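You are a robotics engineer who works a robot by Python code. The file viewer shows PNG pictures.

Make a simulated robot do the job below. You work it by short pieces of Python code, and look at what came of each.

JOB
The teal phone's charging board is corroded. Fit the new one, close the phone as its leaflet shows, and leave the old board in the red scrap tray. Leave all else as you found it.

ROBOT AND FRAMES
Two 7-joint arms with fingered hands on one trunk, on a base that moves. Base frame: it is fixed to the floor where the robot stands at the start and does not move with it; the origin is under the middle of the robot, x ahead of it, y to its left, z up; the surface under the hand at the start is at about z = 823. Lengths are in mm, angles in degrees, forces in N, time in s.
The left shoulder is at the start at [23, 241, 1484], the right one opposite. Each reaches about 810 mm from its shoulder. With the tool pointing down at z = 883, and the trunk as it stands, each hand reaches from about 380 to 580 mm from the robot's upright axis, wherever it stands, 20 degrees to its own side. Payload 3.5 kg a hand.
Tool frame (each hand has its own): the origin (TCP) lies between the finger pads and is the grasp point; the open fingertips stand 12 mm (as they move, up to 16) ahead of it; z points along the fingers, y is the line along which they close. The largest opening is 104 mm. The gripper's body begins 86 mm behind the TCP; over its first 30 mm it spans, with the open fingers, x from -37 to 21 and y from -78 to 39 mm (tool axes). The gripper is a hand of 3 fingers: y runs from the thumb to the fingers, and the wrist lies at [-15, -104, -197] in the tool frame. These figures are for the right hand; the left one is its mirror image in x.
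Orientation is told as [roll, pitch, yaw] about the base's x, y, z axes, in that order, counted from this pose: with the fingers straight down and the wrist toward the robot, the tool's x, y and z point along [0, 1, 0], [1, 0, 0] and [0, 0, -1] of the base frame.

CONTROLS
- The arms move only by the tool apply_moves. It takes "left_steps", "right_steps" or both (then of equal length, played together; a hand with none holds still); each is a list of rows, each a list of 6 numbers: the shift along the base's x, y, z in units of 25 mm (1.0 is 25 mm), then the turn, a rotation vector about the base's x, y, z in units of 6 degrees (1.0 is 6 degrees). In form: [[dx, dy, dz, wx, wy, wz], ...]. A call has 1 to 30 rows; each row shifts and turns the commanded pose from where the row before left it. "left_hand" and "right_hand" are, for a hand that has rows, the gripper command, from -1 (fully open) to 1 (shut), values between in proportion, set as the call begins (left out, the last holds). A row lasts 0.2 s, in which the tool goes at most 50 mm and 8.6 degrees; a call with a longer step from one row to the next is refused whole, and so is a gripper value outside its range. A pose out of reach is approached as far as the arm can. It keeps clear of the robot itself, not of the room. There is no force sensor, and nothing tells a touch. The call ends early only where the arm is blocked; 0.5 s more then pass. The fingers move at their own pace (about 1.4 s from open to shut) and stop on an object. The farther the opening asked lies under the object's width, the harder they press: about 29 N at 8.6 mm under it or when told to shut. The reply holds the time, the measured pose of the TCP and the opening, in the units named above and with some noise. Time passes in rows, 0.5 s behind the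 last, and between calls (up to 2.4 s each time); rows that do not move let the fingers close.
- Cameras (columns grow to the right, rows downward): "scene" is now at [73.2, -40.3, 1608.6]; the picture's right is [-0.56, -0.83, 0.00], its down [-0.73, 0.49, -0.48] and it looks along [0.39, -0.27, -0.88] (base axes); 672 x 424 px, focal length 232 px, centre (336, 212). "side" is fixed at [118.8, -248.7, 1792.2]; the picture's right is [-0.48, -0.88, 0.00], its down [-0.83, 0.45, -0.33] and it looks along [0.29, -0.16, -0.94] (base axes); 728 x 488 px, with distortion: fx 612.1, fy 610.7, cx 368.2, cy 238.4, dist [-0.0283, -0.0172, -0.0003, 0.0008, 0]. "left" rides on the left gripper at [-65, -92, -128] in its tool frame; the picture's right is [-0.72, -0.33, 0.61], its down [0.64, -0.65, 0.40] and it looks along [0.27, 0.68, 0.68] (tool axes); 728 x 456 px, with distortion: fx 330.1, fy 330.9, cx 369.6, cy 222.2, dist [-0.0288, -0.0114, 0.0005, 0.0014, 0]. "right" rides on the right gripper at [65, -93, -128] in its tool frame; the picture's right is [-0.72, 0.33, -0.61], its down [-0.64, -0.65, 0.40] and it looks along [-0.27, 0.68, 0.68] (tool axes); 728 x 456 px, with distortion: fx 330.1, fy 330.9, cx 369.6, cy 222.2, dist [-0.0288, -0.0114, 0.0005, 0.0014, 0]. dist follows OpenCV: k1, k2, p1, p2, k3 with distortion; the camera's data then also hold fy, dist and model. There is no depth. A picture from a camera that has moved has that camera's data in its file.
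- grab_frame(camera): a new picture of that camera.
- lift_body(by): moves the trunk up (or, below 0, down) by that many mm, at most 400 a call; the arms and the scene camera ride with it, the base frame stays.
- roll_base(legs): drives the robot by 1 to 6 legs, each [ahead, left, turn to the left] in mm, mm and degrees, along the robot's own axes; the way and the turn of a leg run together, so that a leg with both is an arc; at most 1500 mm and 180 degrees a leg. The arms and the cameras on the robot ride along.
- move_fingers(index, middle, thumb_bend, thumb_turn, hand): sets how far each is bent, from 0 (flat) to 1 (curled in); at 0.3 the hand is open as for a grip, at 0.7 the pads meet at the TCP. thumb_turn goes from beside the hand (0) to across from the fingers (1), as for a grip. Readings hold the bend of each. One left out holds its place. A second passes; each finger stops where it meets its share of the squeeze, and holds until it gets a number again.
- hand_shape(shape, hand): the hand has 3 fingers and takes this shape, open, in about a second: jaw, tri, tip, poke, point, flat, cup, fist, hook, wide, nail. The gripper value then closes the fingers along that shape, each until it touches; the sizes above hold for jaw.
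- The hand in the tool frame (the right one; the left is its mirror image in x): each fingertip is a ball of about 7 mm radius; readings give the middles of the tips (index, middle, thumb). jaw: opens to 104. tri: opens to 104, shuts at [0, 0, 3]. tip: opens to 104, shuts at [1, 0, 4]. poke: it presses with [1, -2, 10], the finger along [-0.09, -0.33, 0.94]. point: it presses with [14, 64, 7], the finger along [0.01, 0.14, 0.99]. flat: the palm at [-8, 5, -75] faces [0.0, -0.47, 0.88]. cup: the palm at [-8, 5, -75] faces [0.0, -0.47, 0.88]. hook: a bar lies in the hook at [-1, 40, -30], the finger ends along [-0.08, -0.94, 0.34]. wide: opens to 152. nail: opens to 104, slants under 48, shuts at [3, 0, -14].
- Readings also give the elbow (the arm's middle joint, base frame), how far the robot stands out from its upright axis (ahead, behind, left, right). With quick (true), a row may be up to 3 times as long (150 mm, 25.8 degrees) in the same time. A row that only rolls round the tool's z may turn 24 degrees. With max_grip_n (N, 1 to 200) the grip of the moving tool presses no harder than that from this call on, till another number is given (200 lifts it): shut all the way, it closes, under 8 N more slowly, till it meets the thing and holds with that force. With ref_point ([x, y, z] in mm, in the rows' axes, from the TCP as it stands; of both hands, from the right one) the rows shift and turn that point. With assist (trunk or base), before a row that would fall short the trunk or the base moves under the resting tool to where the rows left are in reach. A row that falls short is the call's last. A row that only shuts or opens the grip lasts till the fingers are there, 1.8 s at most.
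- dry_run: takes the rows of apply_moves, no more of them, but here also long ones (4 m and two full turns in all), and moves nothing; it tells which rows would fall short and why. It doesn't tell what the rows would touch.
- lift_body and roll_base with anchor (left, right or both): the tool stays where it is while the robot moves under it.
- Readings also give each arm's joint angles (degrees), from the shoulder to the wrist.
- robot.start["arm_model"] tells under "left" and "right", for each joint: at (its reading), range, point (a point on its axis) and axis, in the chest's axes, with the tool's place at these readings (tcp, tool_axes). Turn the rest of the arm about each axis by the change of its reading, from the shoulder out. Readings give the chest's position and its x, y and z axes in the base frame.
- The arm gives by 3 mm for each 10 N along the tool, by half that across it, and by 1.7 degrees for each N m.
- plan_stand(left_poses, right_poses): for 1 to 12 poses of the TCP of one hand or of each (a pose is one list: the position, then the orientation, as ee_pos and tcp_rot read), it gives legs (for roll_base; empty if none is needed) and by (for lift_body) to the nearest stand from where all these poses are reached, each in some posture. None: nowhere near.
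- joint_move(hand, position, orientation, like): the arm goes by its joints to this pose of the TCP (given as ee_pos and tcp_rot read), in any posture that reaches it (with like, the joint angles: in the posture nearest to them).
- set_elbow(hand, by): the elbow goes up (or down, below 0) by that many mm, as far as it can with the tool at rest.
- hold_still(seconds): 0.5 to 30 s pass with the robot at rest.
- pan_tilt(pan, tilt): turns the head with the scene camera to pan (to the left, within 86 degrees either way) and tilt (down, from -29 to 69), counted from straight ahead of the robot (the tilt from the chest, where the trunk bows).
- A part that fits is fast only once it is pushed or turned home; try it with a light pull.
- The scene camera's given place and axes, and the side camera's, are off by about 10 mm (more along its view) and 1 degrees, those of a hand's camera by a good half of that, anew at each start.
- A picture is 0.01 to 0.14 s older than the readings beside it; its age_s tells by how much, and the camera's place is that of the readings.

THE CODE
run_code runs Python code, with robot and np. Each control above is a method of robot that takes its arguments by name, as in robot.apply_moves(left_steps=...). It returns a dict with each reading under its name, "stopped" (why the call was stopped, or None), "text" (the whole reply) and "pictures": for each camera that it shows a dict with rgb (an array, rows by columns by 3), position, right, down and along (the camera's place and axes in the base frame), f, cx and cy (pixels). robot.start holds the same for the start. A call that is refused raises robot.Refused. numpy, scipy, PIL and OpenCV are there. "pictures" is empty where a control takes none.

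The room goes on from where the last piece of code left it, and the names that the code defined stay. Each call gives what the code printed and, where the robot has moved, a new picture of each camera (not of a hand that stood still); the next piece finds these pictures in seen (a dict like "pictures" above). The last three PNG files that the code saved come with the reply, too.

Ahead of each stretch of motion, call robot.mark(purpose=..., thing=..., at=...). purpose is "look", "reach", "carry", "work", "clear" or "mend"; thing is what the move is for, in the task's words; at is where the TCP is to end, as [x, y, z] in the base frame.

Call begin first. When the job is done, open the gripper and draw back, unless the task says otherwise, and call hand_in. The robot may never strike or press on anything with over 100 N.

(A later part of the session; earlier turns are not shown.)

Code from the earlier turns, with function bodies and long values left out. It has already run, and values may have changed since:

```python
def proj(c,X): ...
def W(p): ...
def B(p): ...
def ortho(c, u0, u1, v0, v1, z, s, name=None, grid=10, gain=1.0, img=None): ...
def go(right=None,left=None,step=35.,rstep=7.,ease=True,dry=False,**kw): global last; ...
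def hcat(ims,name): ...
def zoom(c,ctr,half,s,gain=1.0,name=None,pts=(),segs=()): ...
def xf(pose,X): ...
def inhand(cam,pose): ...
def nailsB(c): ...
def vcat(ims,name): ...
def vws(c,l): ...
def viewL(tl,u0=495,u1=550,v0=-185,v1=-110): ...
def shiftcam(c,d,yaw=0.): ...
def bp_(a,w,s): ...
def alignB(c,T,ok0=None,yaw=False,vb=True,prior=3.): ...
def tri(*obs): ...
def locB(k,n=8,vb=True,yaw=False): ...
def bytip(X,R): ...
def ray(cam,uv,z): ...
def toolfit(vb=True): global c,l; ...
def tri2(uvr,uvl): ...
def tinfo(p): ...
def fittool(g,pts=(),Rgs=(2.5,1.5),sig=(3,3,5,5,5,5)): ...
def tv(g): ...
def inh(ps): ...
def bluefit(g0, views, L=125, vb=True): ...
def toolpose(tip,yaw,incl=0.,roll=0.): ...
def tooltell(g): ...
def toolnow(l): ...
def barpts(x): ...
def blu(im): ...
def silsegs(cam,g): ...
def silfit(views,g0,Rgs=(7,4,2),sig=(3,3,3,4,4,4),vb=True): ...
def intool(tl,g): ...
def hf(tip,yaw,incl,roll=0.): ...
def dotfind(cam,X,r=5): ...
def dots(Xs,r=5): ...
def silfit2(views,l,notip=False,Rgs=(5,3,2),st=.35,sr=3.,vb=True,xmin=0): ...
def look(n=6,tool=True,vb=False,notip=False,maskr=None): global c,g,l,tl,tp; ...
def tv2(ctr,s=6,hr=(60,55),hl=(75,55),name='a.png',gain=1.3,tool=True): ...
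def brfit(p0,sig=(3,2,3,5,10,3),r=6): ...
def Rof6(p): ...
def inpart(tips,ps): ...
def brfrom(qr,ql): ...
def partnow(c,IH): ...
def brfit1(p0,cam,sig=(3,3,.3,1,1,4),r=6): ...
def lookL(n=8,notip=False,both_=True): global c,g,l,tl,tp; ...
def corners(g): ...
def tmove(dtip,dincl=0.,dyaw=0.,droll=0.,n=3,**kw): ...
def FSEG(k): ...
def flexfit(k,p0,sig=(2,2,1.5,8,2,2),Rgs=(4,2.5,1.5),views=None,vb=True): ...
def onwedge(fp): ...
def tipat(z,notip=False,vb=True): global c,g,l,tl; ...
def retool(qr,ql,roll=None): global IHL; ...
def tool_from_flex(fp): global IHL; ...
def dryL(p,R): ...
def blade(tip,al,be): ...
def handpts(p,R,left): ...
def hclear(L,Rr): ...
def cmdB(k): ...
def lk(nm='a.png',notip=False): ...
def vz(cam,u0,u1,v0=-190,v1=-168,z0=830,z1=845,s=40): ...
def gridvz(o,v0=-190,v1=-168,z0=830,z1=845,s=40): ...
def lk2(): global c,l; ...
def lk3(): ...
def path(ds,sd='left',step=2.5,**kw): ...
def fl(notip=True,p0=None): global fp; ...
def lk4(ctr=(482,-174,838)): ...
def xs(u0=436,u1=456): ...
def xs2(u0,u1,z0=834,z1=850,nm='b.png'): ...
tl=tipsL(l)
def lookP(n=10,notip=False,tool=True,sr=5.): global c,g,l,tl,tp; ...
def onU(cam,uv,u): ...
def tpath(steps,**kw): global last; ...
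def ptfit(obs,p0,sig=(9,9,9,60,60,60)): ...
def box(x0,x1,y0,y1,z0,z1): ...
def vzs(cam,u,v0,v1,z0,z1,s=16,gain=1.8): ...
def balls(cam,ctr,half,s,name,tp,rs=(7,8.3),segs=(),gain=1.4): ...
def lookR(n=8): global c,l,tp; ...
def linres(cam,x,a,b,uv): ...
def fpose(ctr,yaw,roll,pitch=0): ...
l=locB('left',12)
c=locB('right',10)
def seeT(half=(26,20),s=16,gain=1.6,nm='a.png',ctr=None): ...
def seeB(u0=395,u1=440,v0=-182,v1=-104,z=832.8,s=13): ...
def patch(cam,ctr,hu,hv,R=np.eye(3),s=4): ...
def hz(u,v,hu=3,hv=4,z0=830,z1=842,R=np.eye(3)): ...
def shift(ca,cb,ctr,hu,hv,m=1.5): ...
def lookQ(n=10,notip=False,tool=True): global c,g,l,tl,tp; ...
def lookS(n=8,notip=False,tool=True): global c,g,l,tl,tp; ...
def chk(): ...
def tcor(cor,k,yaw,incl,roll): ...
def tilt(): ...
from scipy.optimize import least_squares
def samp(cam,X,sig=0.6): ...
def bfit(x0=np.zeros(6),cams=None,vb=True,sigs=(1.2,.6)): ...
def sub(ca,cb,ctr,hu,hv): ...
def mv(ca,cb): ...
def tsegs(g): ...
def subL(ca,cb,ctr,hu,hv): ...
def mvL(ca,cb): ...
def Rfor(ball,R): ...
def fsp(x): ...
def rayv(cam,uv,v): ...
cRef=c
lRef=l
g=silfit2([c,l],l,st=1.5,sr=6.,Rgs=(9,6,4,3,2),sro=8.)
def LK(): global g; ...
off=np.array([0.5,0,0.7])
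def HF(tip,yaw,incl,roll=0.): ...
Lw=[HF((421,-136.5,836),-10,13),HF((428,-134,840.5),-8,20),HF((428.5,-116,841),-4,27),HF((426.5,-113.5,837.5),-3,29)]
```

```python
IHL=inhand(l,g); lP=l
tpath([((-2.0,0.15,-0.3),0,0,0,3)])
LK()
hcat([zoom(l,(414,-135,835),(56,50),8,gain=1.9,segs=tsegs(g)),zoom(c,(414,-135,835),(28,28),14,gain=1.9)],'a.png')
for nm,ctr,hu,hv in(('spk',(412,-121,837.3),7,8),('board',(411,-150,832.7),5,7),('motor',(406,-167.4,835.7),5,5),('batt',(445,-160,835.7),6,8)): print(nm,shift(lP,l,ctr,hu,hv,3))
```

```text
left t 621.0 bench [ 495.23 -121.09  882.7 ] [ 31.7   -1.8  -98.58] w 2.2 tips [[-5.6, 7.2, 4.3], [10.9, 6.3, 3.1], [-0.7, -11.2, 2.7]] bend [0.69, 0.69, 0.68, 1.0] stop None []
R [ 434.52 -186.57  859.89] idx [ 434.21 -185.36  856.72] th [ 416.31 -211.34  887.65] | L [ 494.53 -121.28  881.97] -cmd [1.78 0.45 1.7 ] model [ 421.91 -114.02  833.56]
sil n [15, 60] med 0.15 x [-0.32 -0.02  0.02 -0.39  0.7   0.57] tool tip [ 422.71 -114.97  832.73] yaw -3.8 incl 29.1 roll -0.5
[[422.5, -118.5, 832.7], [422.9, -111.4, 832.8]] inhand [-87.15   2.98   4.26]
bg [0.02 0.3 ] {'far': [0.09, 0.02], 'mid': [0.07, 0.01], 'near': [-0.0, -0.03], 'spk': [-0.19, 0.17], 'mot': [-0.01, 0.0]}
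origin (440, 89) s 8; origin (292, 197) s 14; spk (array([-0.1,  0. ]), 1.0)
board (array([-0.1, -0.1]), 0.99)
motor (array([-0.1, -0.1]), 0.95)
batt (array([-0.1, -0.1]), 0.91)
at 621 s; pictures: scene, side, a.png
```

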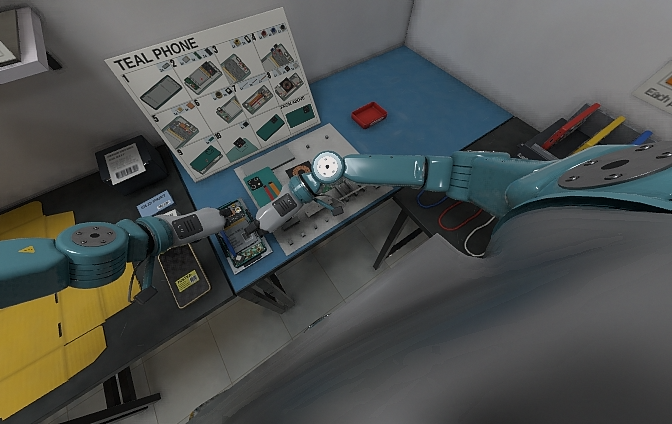

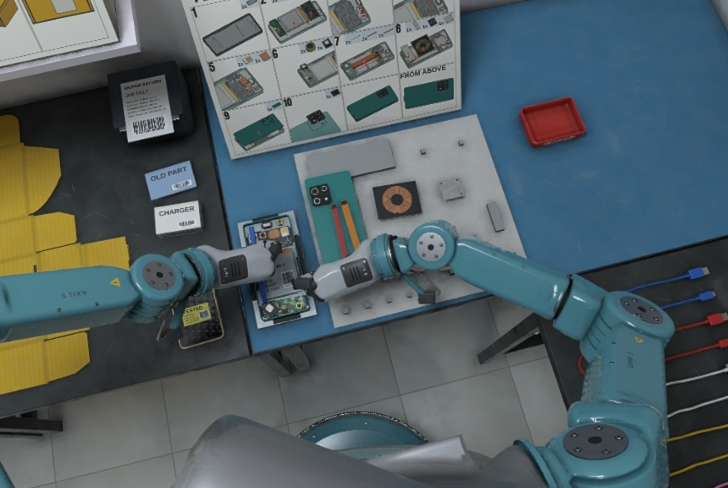

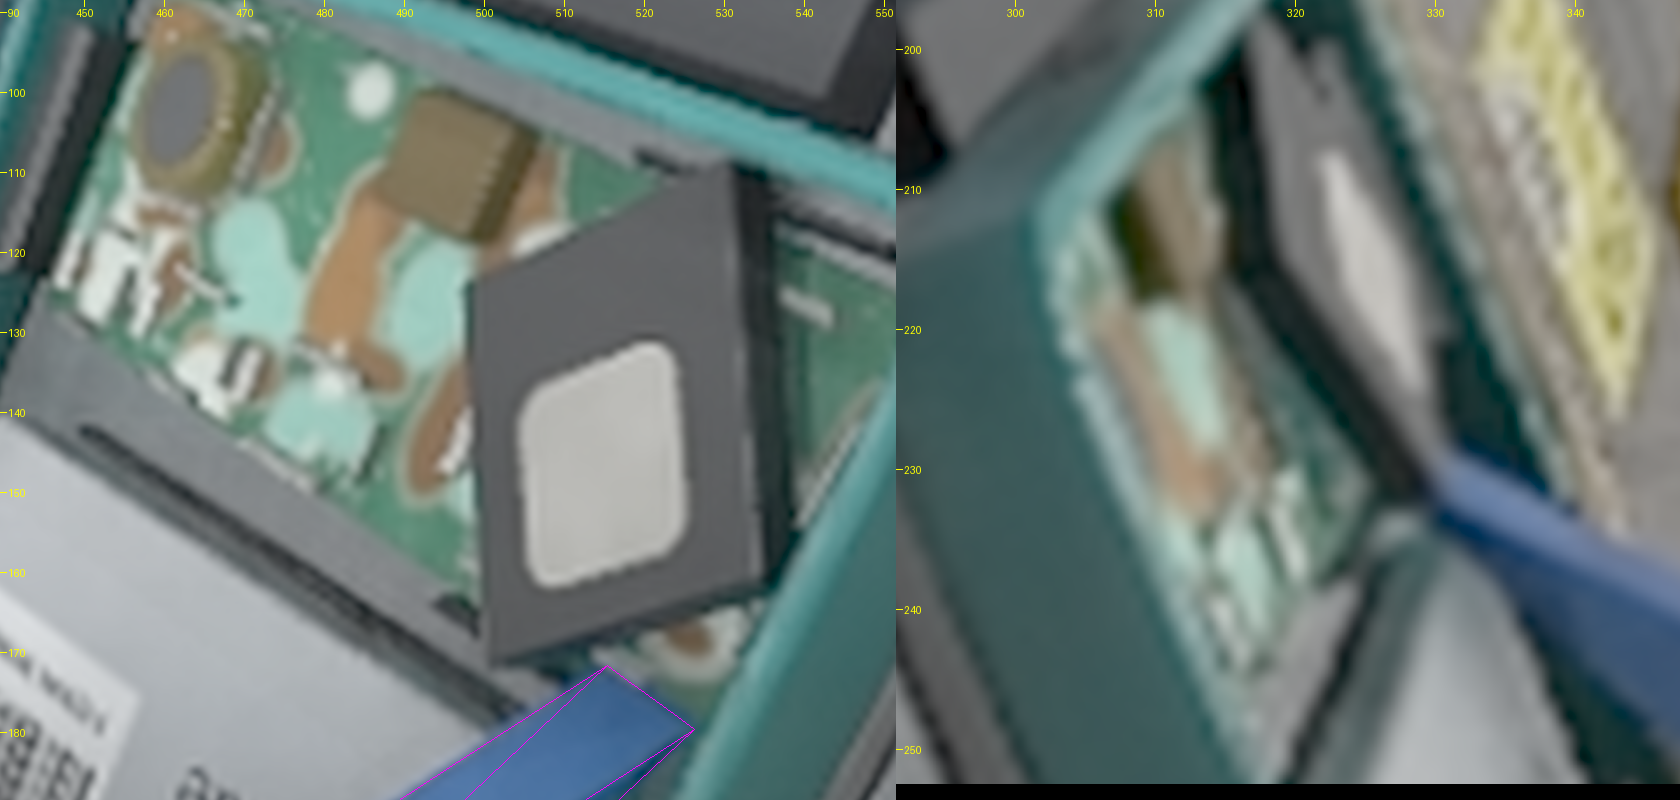

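```python
IHL=inhand(l,g)
tpath([((-1.2,0.1,-0.4),0,0,0,2),((-0.2,0,0.4),-5,0,0,3)])
LK()
hcat([zoom(l,(414,-135,835),(56,50),8,gain=1.9,segs=tsegs(g)),zoom(c,(414,-135,835),(28,28),14,gain=1.9)],'a.png')
for nm,ctr,hu,hv in(('spk',(412,-121,837.3),7,8),('board',(411,-150,832.7),5,7),('motor',(406,-167.4,835.7),5,5),('batt',(445,-160,835.7),6,8)): print(nm,shift(lP,l,ctr,hu,hv,3))
```

```text
left t 622.3 bench [ 496.67 -121.43  874.3 ] [ 27.5   -2.4  -98.18] w 3.2 tips [[-5.6, 7.2, 4.3], [10.9, 6.3, 3.1], [0.3, -11.3, 3.6]] bend [0.69, 0.7, 0.67, 1.0] stop None []
R [ 434.6  -186.43  859.87] idx [ 434.29 -185.22  856.69] th [ 416.39 -211.21  887.62] | L [ 497.62 -121.4   876.06] -cmd [2.26 0.48 2.26] model [ 422.3  -115.34  832.35]
sil n [15, 59] med 0.16 x [-0.59  0.2  -0.07 -0.41 -0.59 -0.58] tool tip [ 422.48 -114.57  833.41] yaw -4.1 incl 24.2 roll -0.9
[[422.3, -118.1, 833.4], [422.7, -111.0, 833.5]] inhand [-86.58   2.24   3.32]
bg [0.02 0.26] {'far': [0.07, 0.11], 'mid': [0.05, -0.0], 'near': [-0.06, -0.07], 'spk': [-0.12, 0.38], 'mot': [-0.06, -0.11]}
origin (440, 90) s 8; origin (292, 197) s 14; spk (array([-0.1,  0.1]), 0.99)
board (array([-0.1,  0. ]), 0.99)
motor (array([0., 0.]), 0.96)
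batt (array([0.1, 0.1]), 0.95)
at 622 s; pictures: scene, left, side, a.png
```

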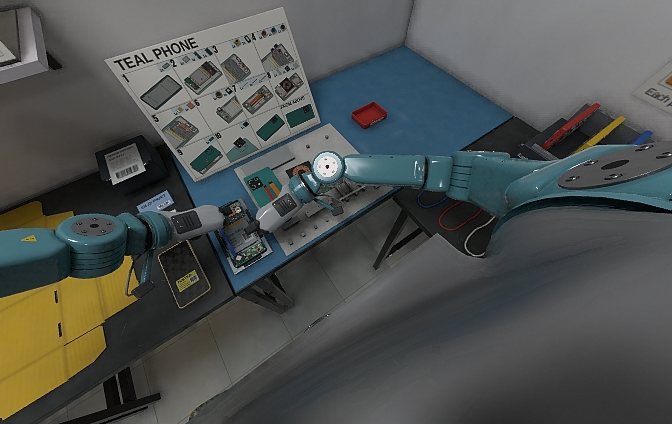

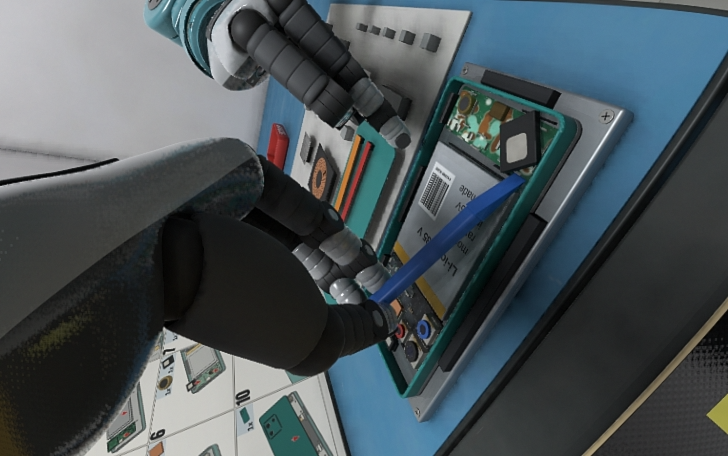

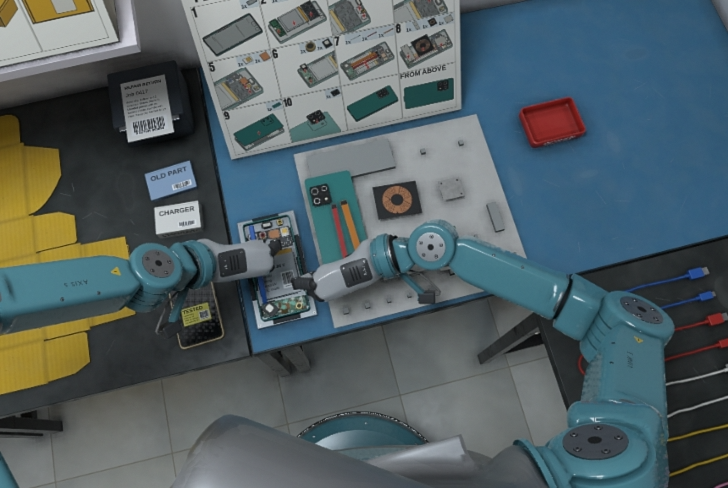

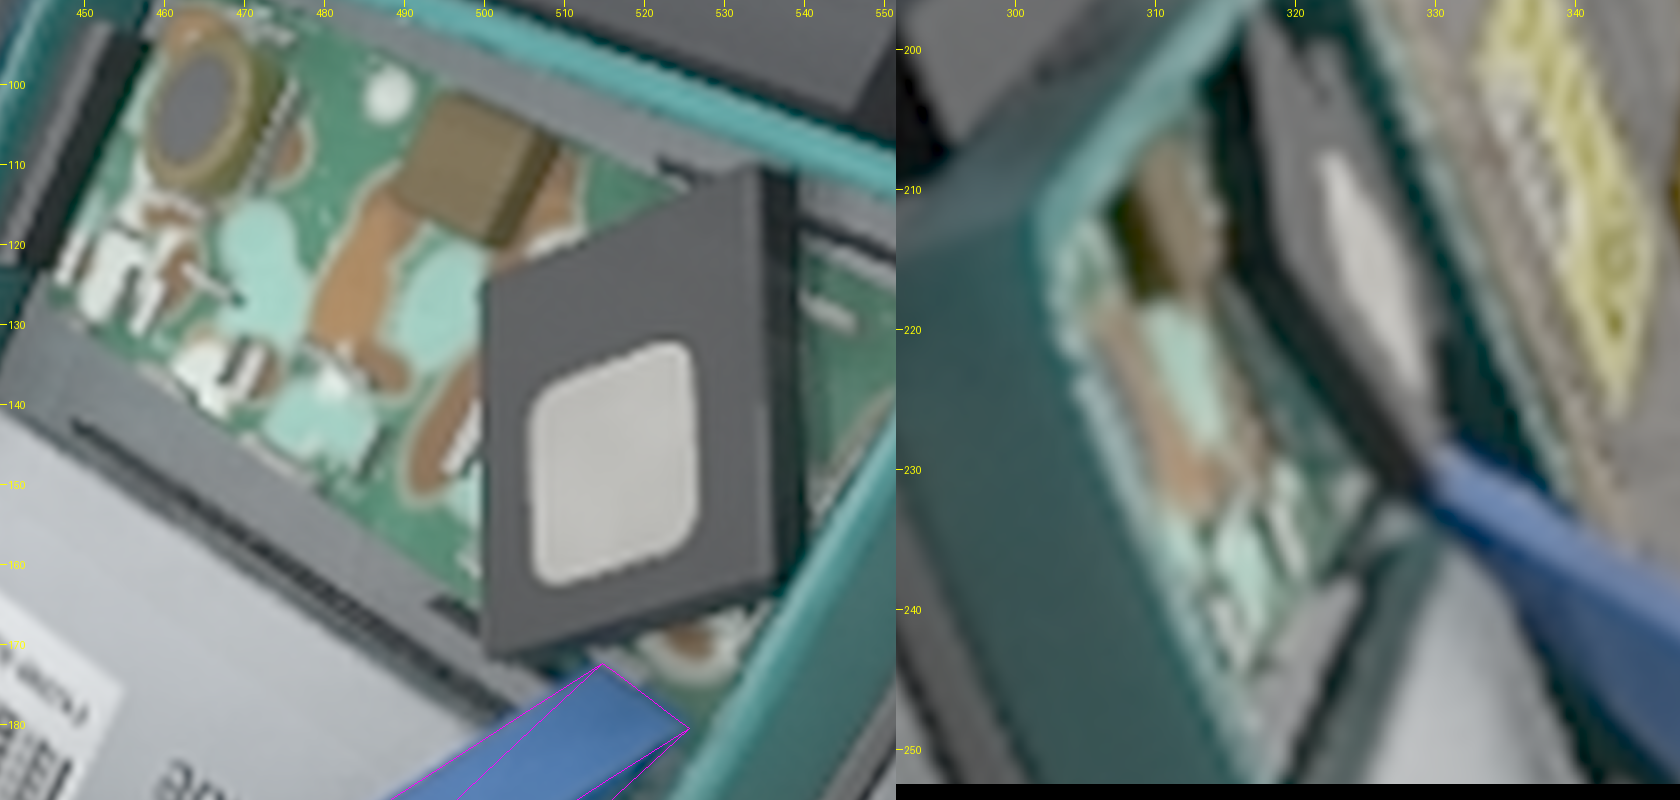

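```python
print(B(l['position']),B(lRef['position']),B(c['position']))
hcat([zoom(l,(411,-122,836),(30,38),11,gain=2.2),zoom(lRef,(411,-122,836),(38,38),11,gain=2.2)],'a.png')
zoom(cRef,(411,-124,835),(18,24),26,gain=2.6,name='b.png')
```

```text
[396.89 -18.35 950.39] [443.71 -41.61 956.08] [ 367.61 -348.37  887.39]
origin (488, 105) s 11; origin (516, 142) s 11; origin (302, 193) s 26;
at 622 s; pictures: a.png, b.png
```

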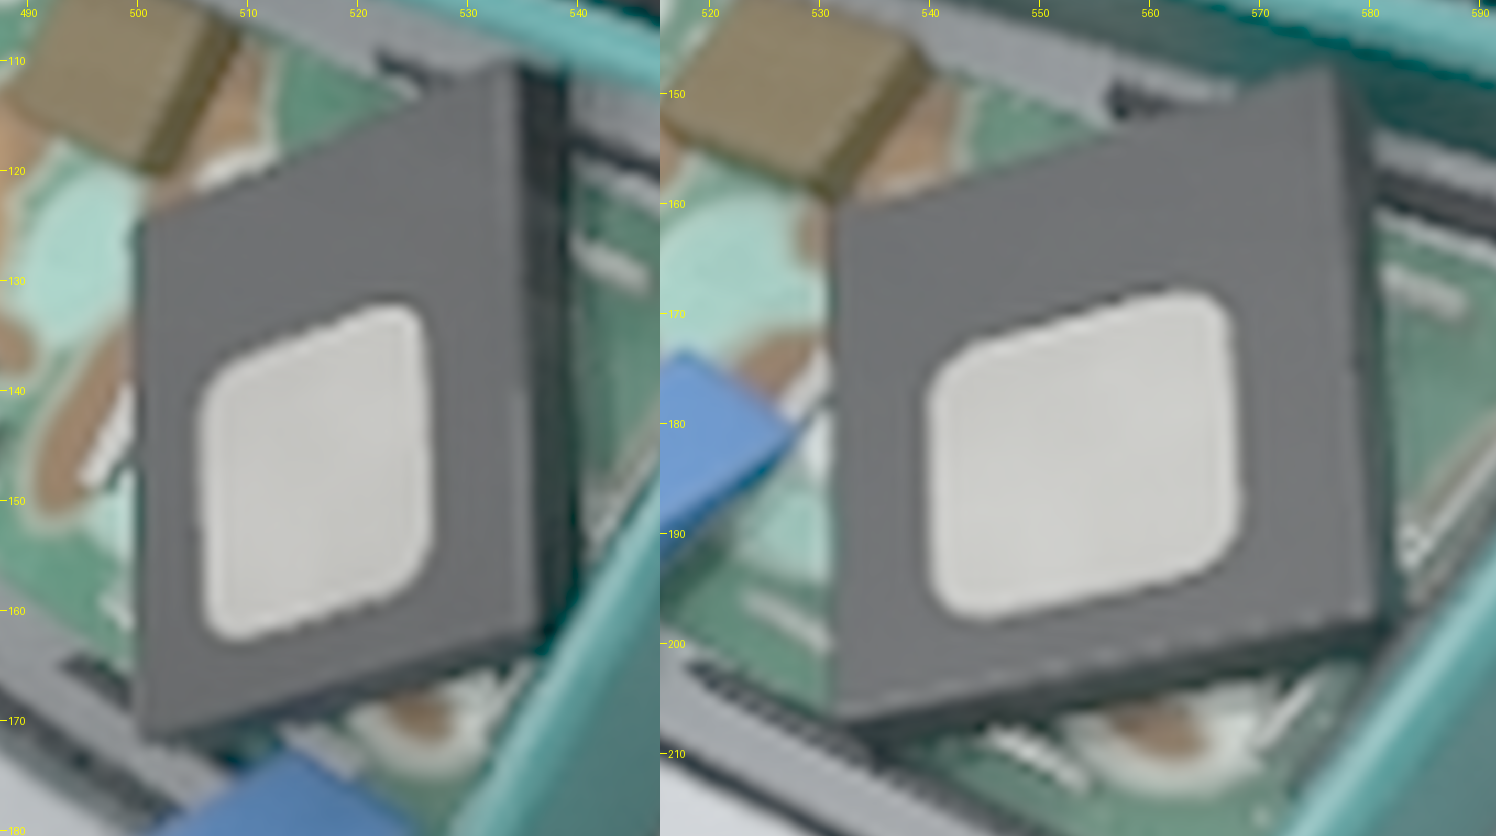

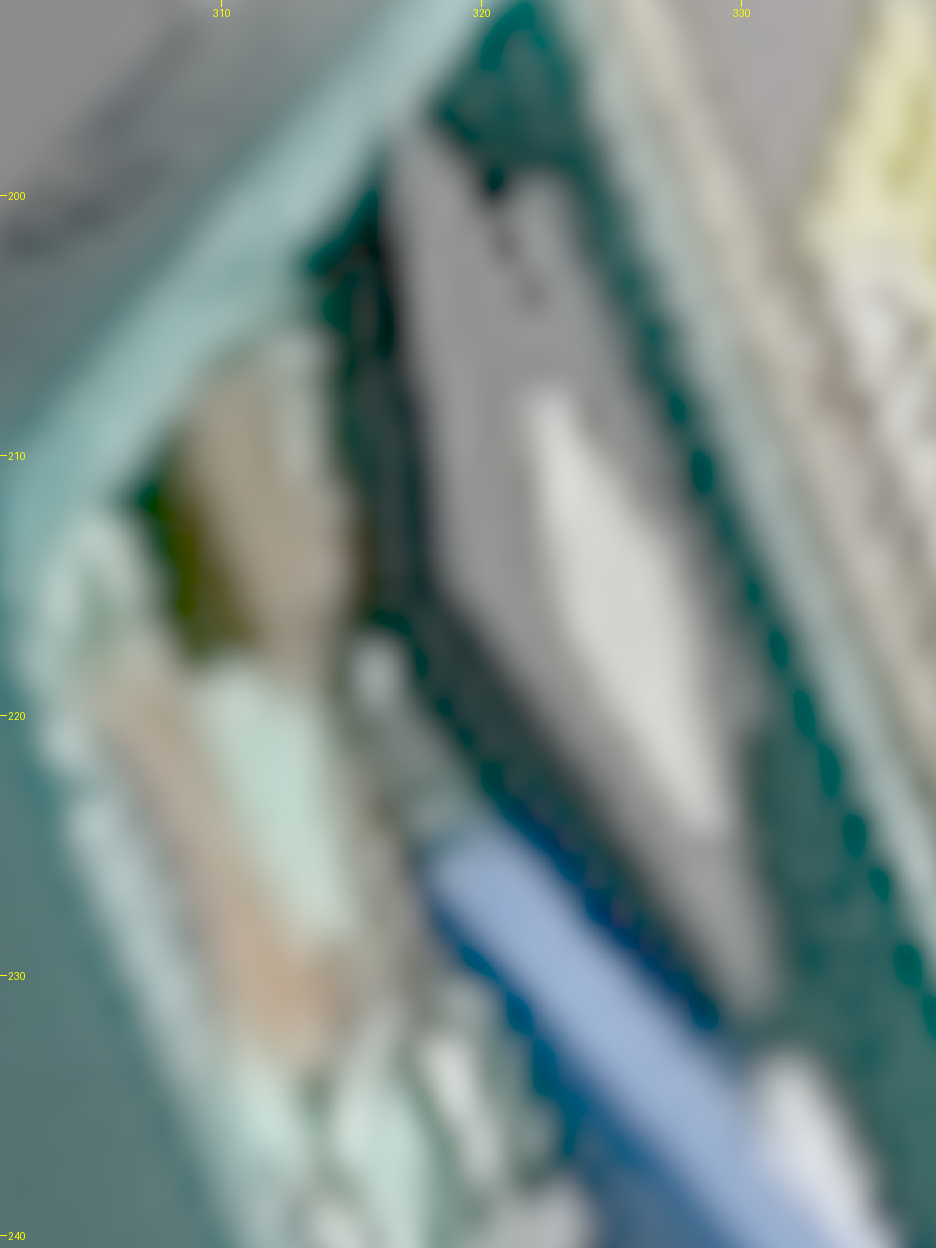

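```python
obs=[(l,[(500.2,124.0),(534.3,109.8),(536.6,161.8),(500.2,172.0)],[0,1,2,3]),(lRef,[(531.1,160.1),(576.9,147.1),(580.8,197.7),(531.0,207.1)],[0,1,2,3]),(cRef,[(318.4,215.0),(316.5,196.3),(331.3,232.7)],[0,1,3])]
def spc(x): return xf(fpose(x[:3],x[3],x[4],x[5]),np.array([(1,-1,0),(-1,-1,0),(-1,1,0),(1,1,0)])*[x[6],x[7],0])
def fsp(x):
    X=spc(x); return np.concatenate([(proj(cm,W(X[ix]))-np.array(q)).ravel() for cm,q,ix in obs])
r=least_squares(fsp,[411,-121,837,-50,0,0,9,11]); print(r.x.round(2),r.fun.round(1)); print(spc(r.x).round(1))
X=spc(r.x); Xb=X-[0,0,3.3]
sg=[(X[i],X[(i+1)%4]) for i in range(4)]+[(Xb[i],Xb[(i+1)%4]) for i in range(4)]+[(X[i],Xb[i]) for i in range(4)]
rib=[((405.3,-134.5,834),(417.7,-134.5,834)),((405.3,-134.5,832.7),(417.7,-134.5,832.7))]
hcat([zoom(l,(411,-122,836),(30,38),11,gain=2.2,segs=sg),zoom(cRef,(411,-124,835),(18,24),17,gain=2.6,segs=sg+rib)],'a.png')
```

```text
[ 410.55 -121.89  837.12  -52.36    0.03   -0.16    8.79   10.91] [-0.8  0.2  0.1 -0.6 -0.6  0.2 -0.2 -0.1  0.2  0.5  0.3  0.3 -0.2  0.1  0.4  0.2  0.3 -0.2 -0.6 -0.5 -0.7 -0.5]
[[ 407.3 -135.5  837.1]
 [ 396.5 -121.6  837.1]
 [ 413.8 -108.3  837.1]
 [ 424.6 -122.2  837.2]]
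origin (488, 105) s 11; origin (302, 193) s 17;
at 622 s; pictures: a.png
```

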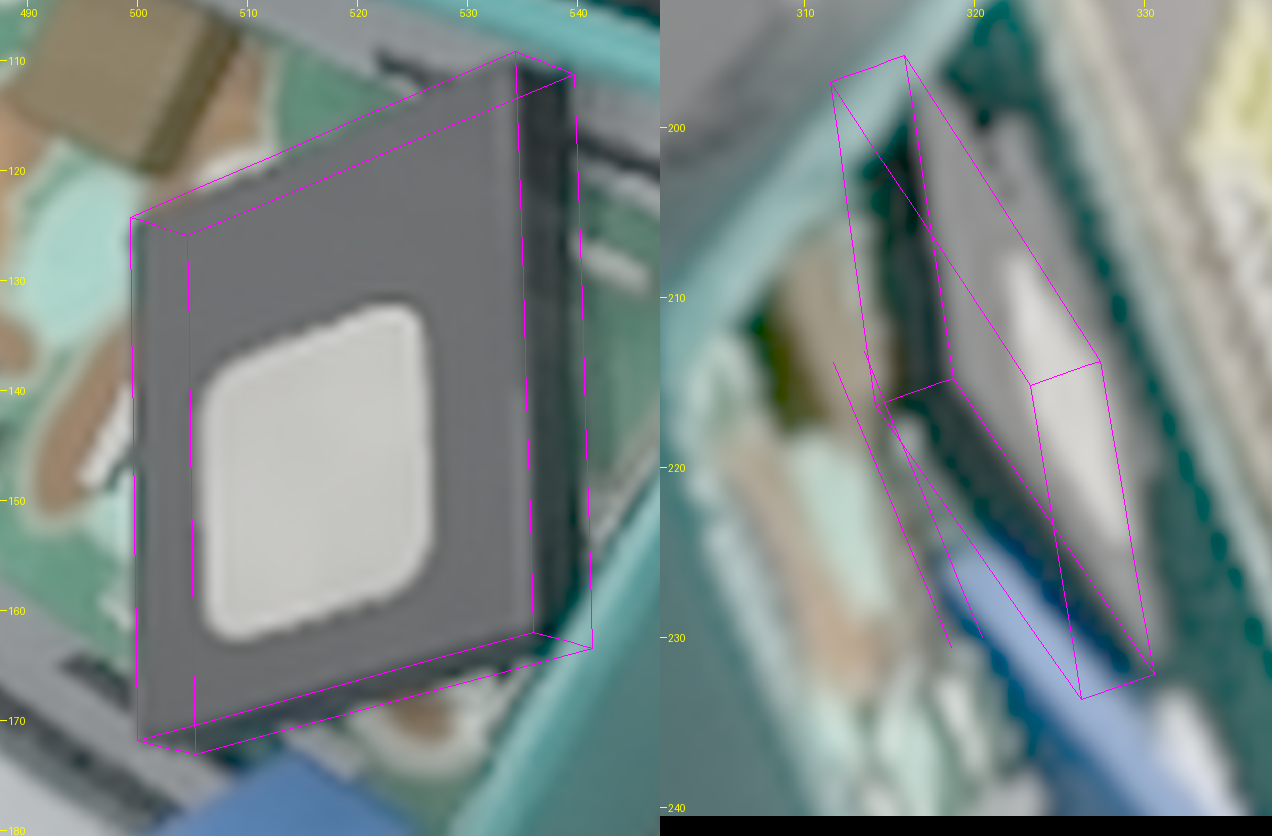

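```python
IHL=inhand(l,g)
def SH():
    print([(nm,shift(lP,l,ctr,hu,hv,3)[0].round(1).tolist()) for nm,ctr,hu,hv in(('spk',(412,-121,837.1),7,8),('board',(411,-150,832.7),5,7),('motor',(406,-167.4,835.7),5,5),('shell',(402,-143,835.3),4,5),('batt',(445,-160,835.7),6,8))])
tpath([((-2.0,0.15,-1.1),0.5,0,0,4)])
LK(); SH()
hcat([zoom(l,(414,-135,835),(56,50),8,gain=1.9,segs=tsegs(g)),zoom(c,(414,-135,835),(28,28),14,gain=1.9)],'a.png')
```

```text
left t 623.6 bench [ 495.99 -122.02  874.9 ] [ 27.8   -2.3  -98.48] w 3.2 tips [[-5.6, 7.2, 4.3], [10.9, 6.3, 3.1], [0.3, -11.3, 3.6]] bend [0.69, 0.7, 0.67, 1.0] stop None []
R [ 434.69 -186.48  859.76] idx [ 434.38 -185.27  856.59] th [ 416.49 -211.26  887.51] | L [ 496.93 -121.36  875.63] -cmd [3.93 0.34 2.27] model [ 422.04 -114.1   832.59]
sil n [15, 59] med 0.18 x [-0.72 -0.17  0.15  0.17 -0.23  0.34] tool tip [ 422.44 -114.54  833.37] yaw -4.0 incl 24.3 roll -0.6
[[422.2, -118.1, 833.3], [422.7, -111.0, 833.4]] inhand [-85.82   2.65   2.86]
bg [-0.06  0.5 ] {'far': [0.06, 0.12], 'mid': [0.11, 0.13], 'near': [-0.06, 0.22], 'spk': [-0.26, 0.18], 'mot': [-0.08, 0.05]}
[('spk', [-0.1, 0.0]), ('board', [-0.1, 0.0]), ('motor', [0.0, 0.0]), ('shell', [0.1, 0.0]), ('batt', [-0.2, 0.0])]
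origin (438, 90) s 8; origin (292, 197) s 14;
at 624 s; pictures: scene, side, a.png
```

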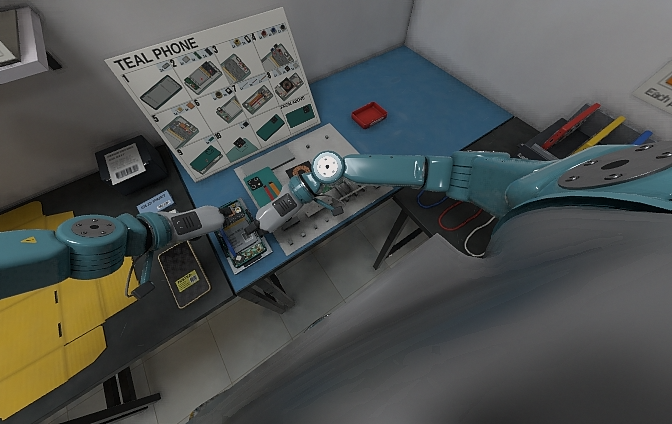

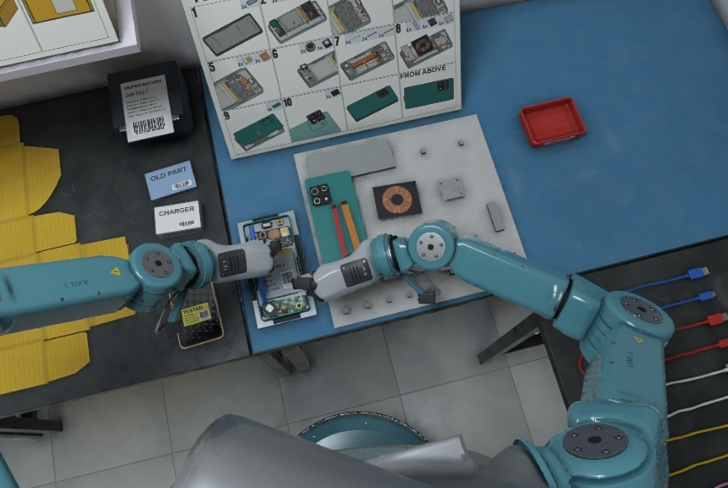

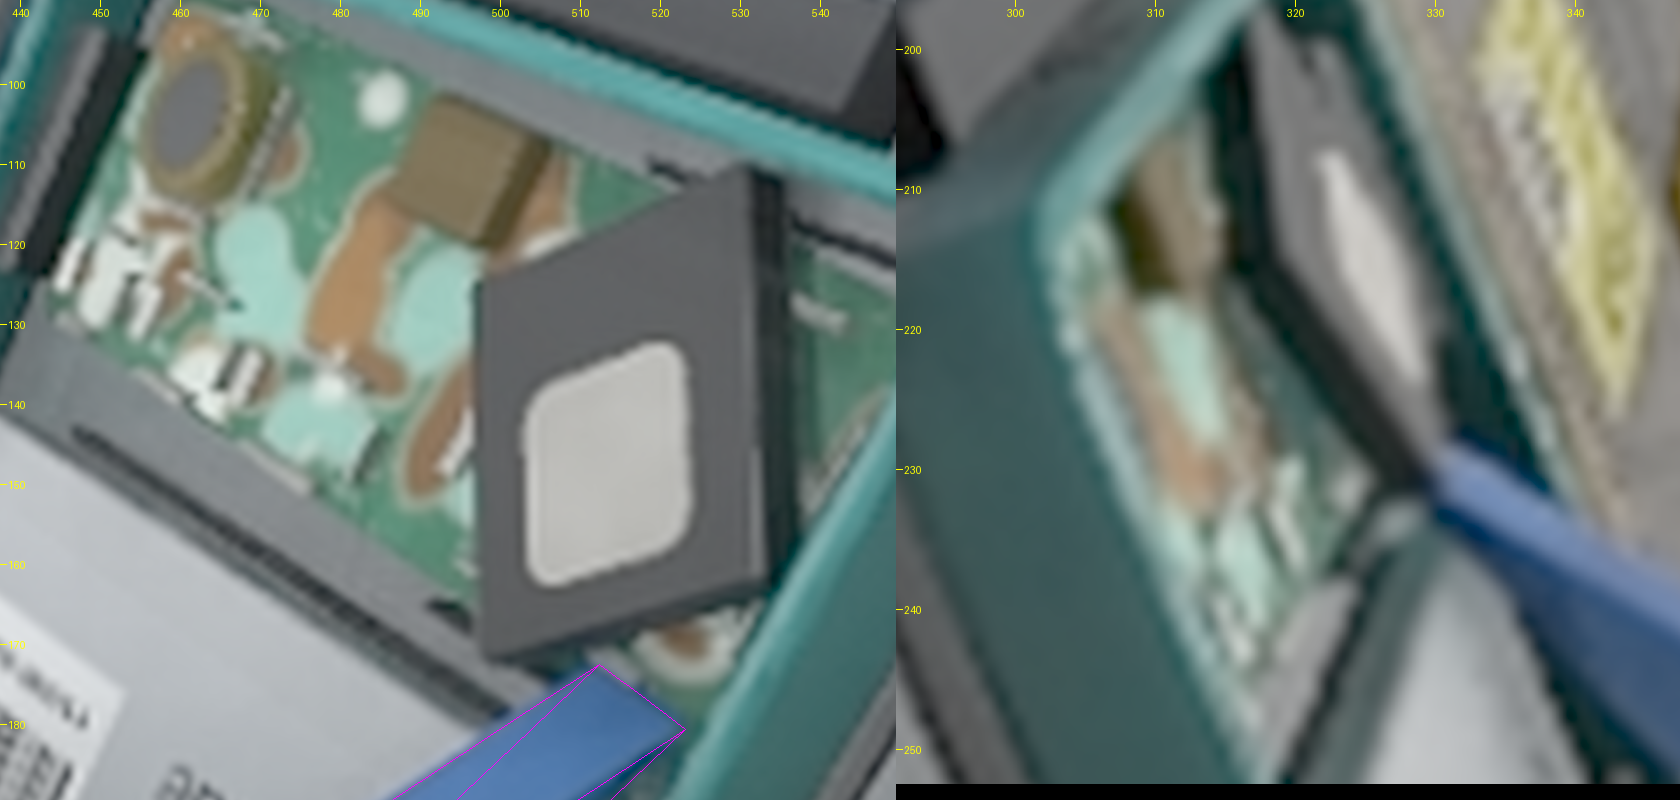

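```python
IHL=inhand(l,g)
tpath([((0,0,0.3),-3.5,0,0,3)])
LK(); SH()
hcat([zoom(l,(414,-135,835),(56,50),8,gain=1.9,segs=tsegs(g)),zoom(c,(414,-135,835),(28,28),14,gain=1.9)],'a.png')
```

```text
left t 624.6 bench [ 498.72 -122.95  871.2 ] [ 24.4   -2.6  -98.18] w 3.3 tips [[-5.6, 7.2, 4.3], [11.3, 6.6, 4.2], [0.3, -11.3, 3.6]] bend [0.69, 0.7, 0.67, 1.0] stop None []
R [ 434.69 -186.69  859.79] idx [ 434.38 -185.48  856.61] th [ 416.48 -211.47  887.53] | L [ 498.68 -123.    871.07] -cmd [ 3.28 -1.14  2.06] model [ 421.83 -116.32  833.24]
sil n [15, 60] med 0.18 x [ 0.4   0.44 -0.31 -0.83 -0.42 -1.66] tool tip [ 421.48 -113.95  833.5 ] yaw -5.6 incl 20.5 roll -2.0
[[421.2, -117.5, 833.4], [421.8, -110.4, 833.6]] inhand [-86.3    0.36   2.24]
bg [-0.06  0.57] {'far': [1.0, 2.85], 'mid': [0.55, 1.41], 'near': [0.4, -0.49], 'spk': [-0.26, 1.88], 'mot': [0.7, 0.05]}
[('spk', [-0.1, -0.3]), ('board', [0.2, -0.4]), ('motor', [1.1, -0.6]), ('shell', [0.2, -0.3]), ('batt', [-0.1, 0.1])]
origin (440, 93) s 8; origin (292, 196) s 14;
at 625 s; pictures: scene, left, side, a.png
```

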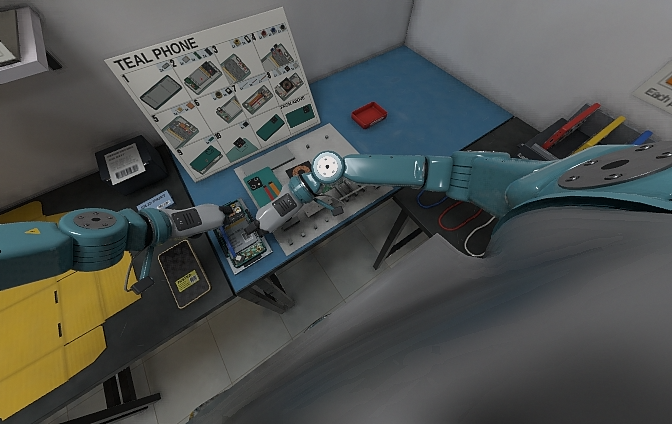

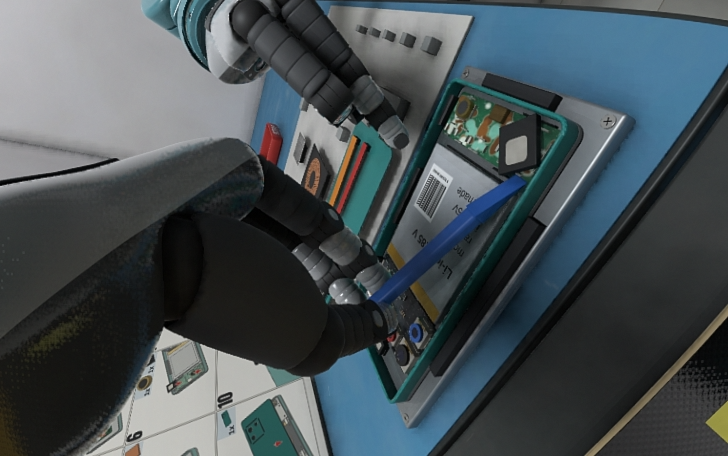

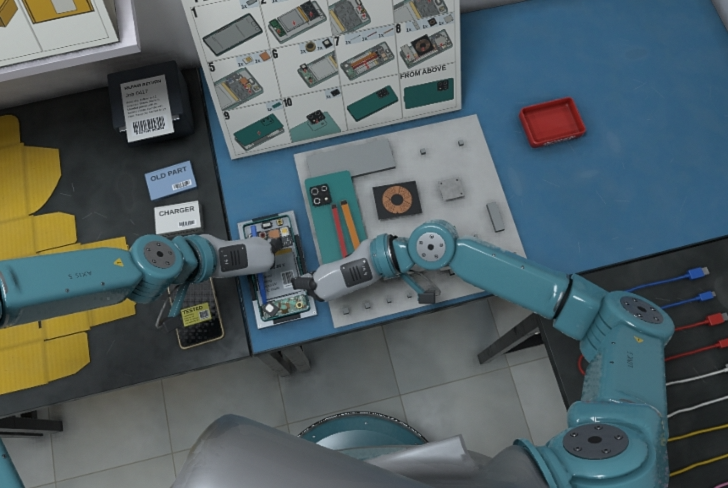

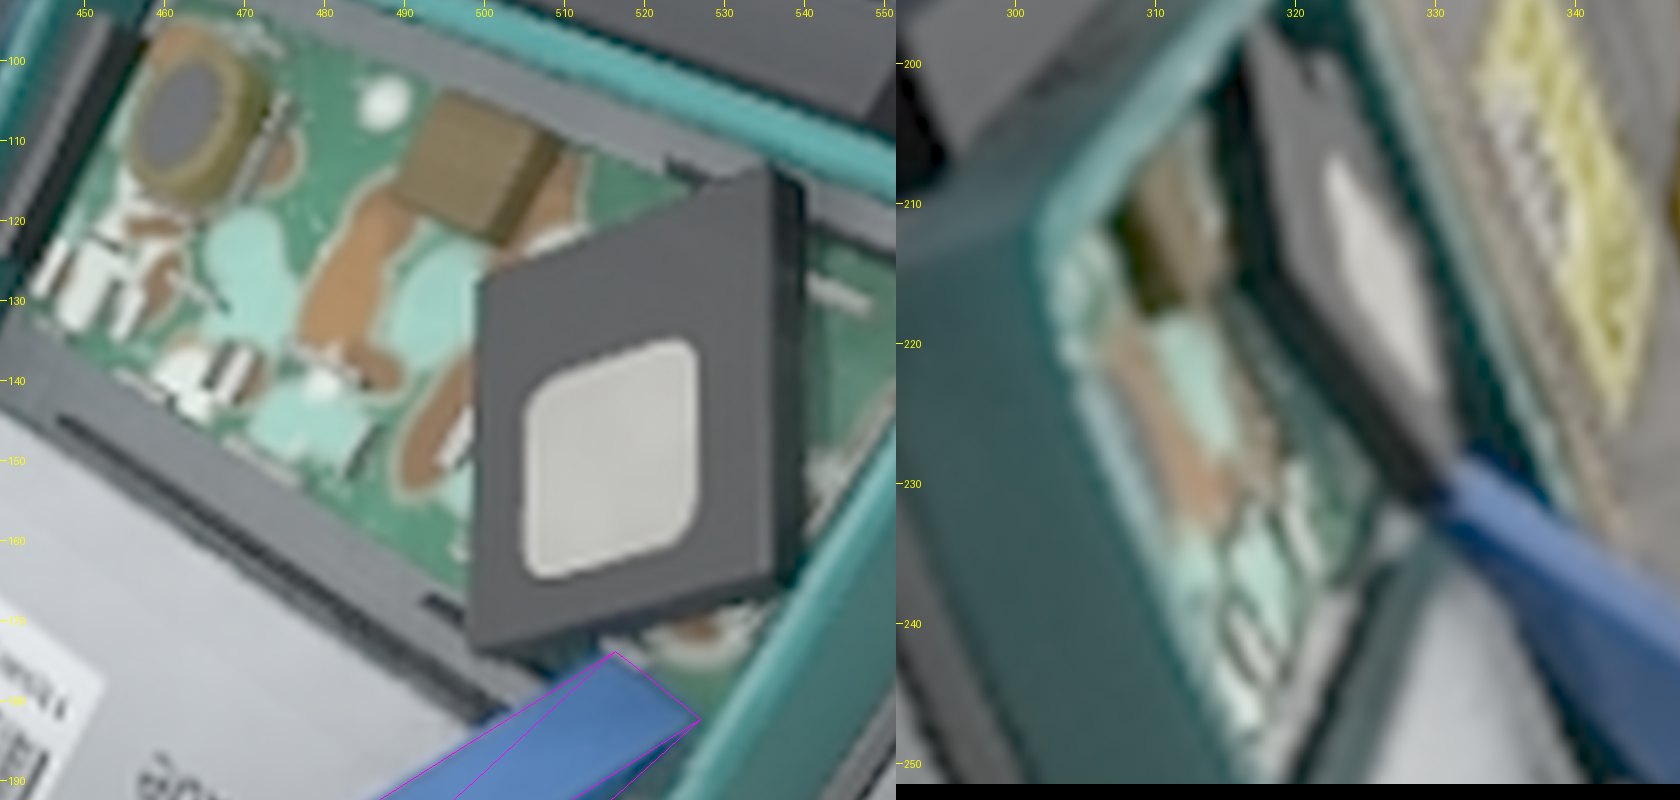

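```python
IHL=inhand(l,g)
tpath([((0.9,-0.1,0.6),-2,0,0,2),((0.3,0,0.6),-4,0,0,3)])
LK(); SH(); bx=bfit(np.array([-0.5,-0.3,0.7,0,0,-3.]),sigs=(1.2,.6))
hcat([zoom(l,(414,-135,835),(56,50),8,gain=1.9,segs=tsegs(g)),zoom(c,(414,-135,835),(28,28),14,gain=1.9)],'a.png')
```

```text
left t 625.8 bench [ 501.69 -121.65  862.7 ] [ 18.2   -2.9  -97.88] w 3.3 tips [[-5.6, 7.2, 4.3], [11.3, 6.6, 4.2], [0.3, -11.3, 3.6]] bend [0.69, 0.7, 0.67, 1.0] stop None []
R [ 434.66 -186.63  859.82] idx [ 434.35 -185.43  856.65] th [ 416.45 -211.41  887.58] | L [ 502.39 -123.16  863.27] -cmd [ 2.39 -0.86  1.43] model [ 421.58 -113.83  834.36]
sil n [14, 59] med 0.16 x [ 0.18 -0.36  0.37 -1.08  0.24  0.44] tool tip [ 421.41 -114.13  834.27] yaw -5.1 incl 14.5 roll -2.9
[[421.1, -117.7, 834.1], [421.7, -110.6, 834.5]] inhand [-86.45   0.67   2.3 ]
bg [-0.04  0.48] {'far': [1.39, 4.88], 'mid': [0.69, 2.95], 'near': [0.42, -0.2], 'spk': [-0.03, 4.23], 'mot': [0.76, -0.02]}
[('spk', [-0.2, -0.9]), ('board', [0.2, -0.9]), ('motor', [0.9, -1.1]), ('shell', [0.2, -0.5]), ('batt', [-0.1, 0.1])]
board d [-0.34 -0.26  0.87] yaw,roll,pitch [ 0.1 -0.1 -3.2] rms 0.62
corners NL,FL,FR,NR [[399.1, -108.6, 832.8], [423.1, -108.6, 834.2], [423.1, -178.6, 834.3], [399.2, -178.6, 833.0]] far edge mid [[ 423.1 -137.6  834.2]]
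origin (442, 93) s 8; origin (292, 197) s 14;
at 626 s; pictures: scene, left, side, a.png
```

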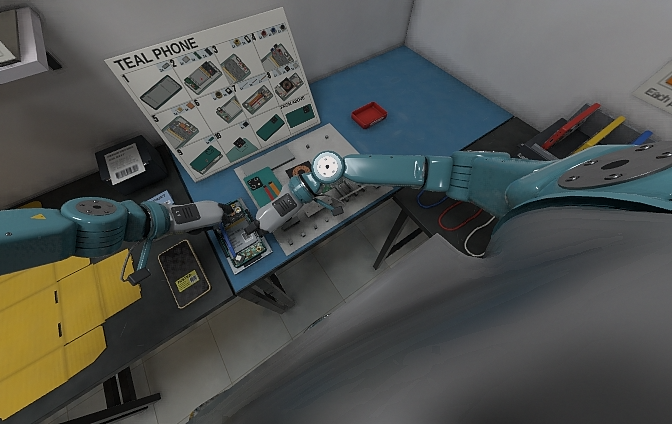

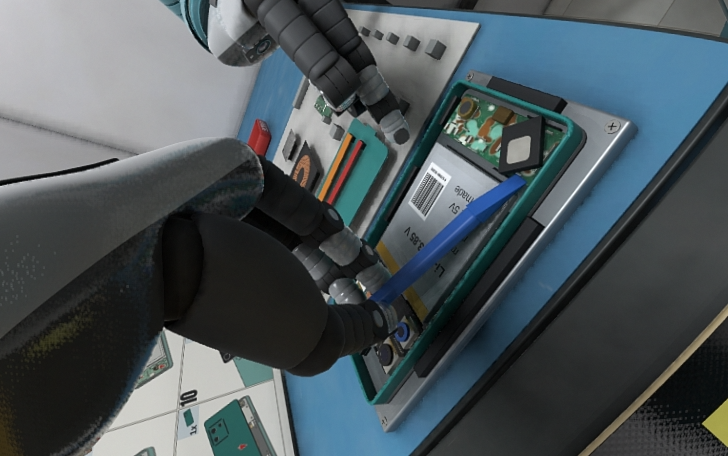

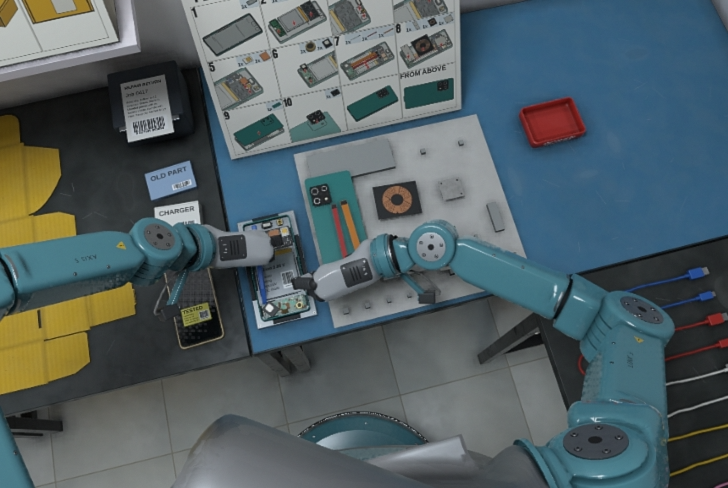

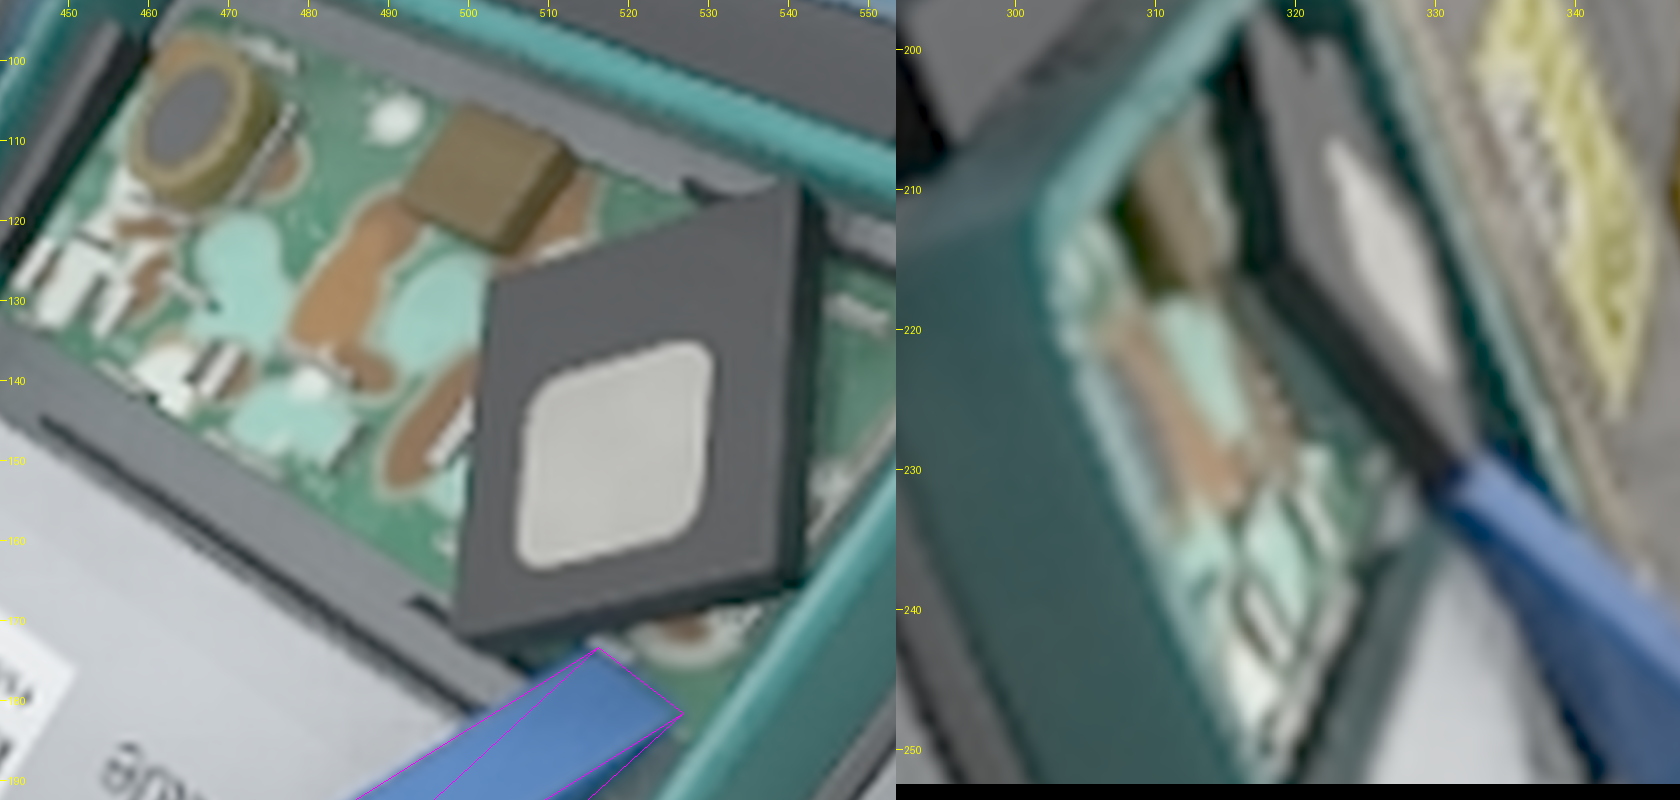

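```python
IHL=inhand(l,g)
tpath([((0.8,-0.1,0.8),-2,0,0,2),((0.3,0,2.4),-5,0,2,3)])
LK(); bx=bfit(bx,sigs=(1.2,.6)); print(tl)
hcat([zoom(l,(414,-135,835),(56,50),8,gain=1.9,segs=tsegs(g)),zoom(c,(414,-135,835),(28,28),14,gain=1.9)],'a.png')
```

```text
left t 627.1 bench [ 503.68 -123.71  853.8 ] [ 11.1   -5.1  -97.78] w 4.3 tips [[-5.6, 7.2, 4.3], [11.3, 6.6, 4.2], [-0.8, -10.7, 1.9]] bend [0.69, 0.7, 0.66, 1.0] stop None []
R [ 434.35 -186.53  859.92] idx [ 434.04 -185.32  856.74] th [ 416.14 -211.3   887.67] | L [ 503.55 -124.05  855.26] -cmd [-0.41 -1.65  0.32] model [ 419.59 -114.82  836.68]
sil n [20, 59] med 0.20 x [ 1.88 -0.17 -0.26  0.8   1.05  3.23] tool tip [ 417.76 -119.88  834.42] yaw -1.9 incl 8.4 roll 0.0
[[417.6, -123.4, 834.4], [417.9, -116.3, 834.4]] inhand [-88.08   5.71   4.74]
bg [0.33 0.18] {'far': [-1.02, 0.06], 'mid': [-1.3, -0.63], 'near': [-0.75, 0.48], 'spk': [-0.67, -1.81], 'mot': [-0.52, 0.09]}
board d [-1.09  0.33  0.34] yaw,roll,pitch [-0.9 -0.3 -2.2] rms 0.74
corners NL,FL,FR,NR [[398.9, -107.8, 832.4], [422.9, -108.2, 833.3], [421.8, -178.2, 833.7], [397.8, -177.8, 832.8]] far edge mid [[ 422.4 -137.2  833.5]]
[[ 497.88 -130.97  850.62]
 [ 514.42 -132.35  853.87]
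 [ 504.56 -113.61  852.32]]
origin (445, 101) s 8; origin (292, 197) s 14;
at 627 s; pictures: scene, left, side, a.png
```

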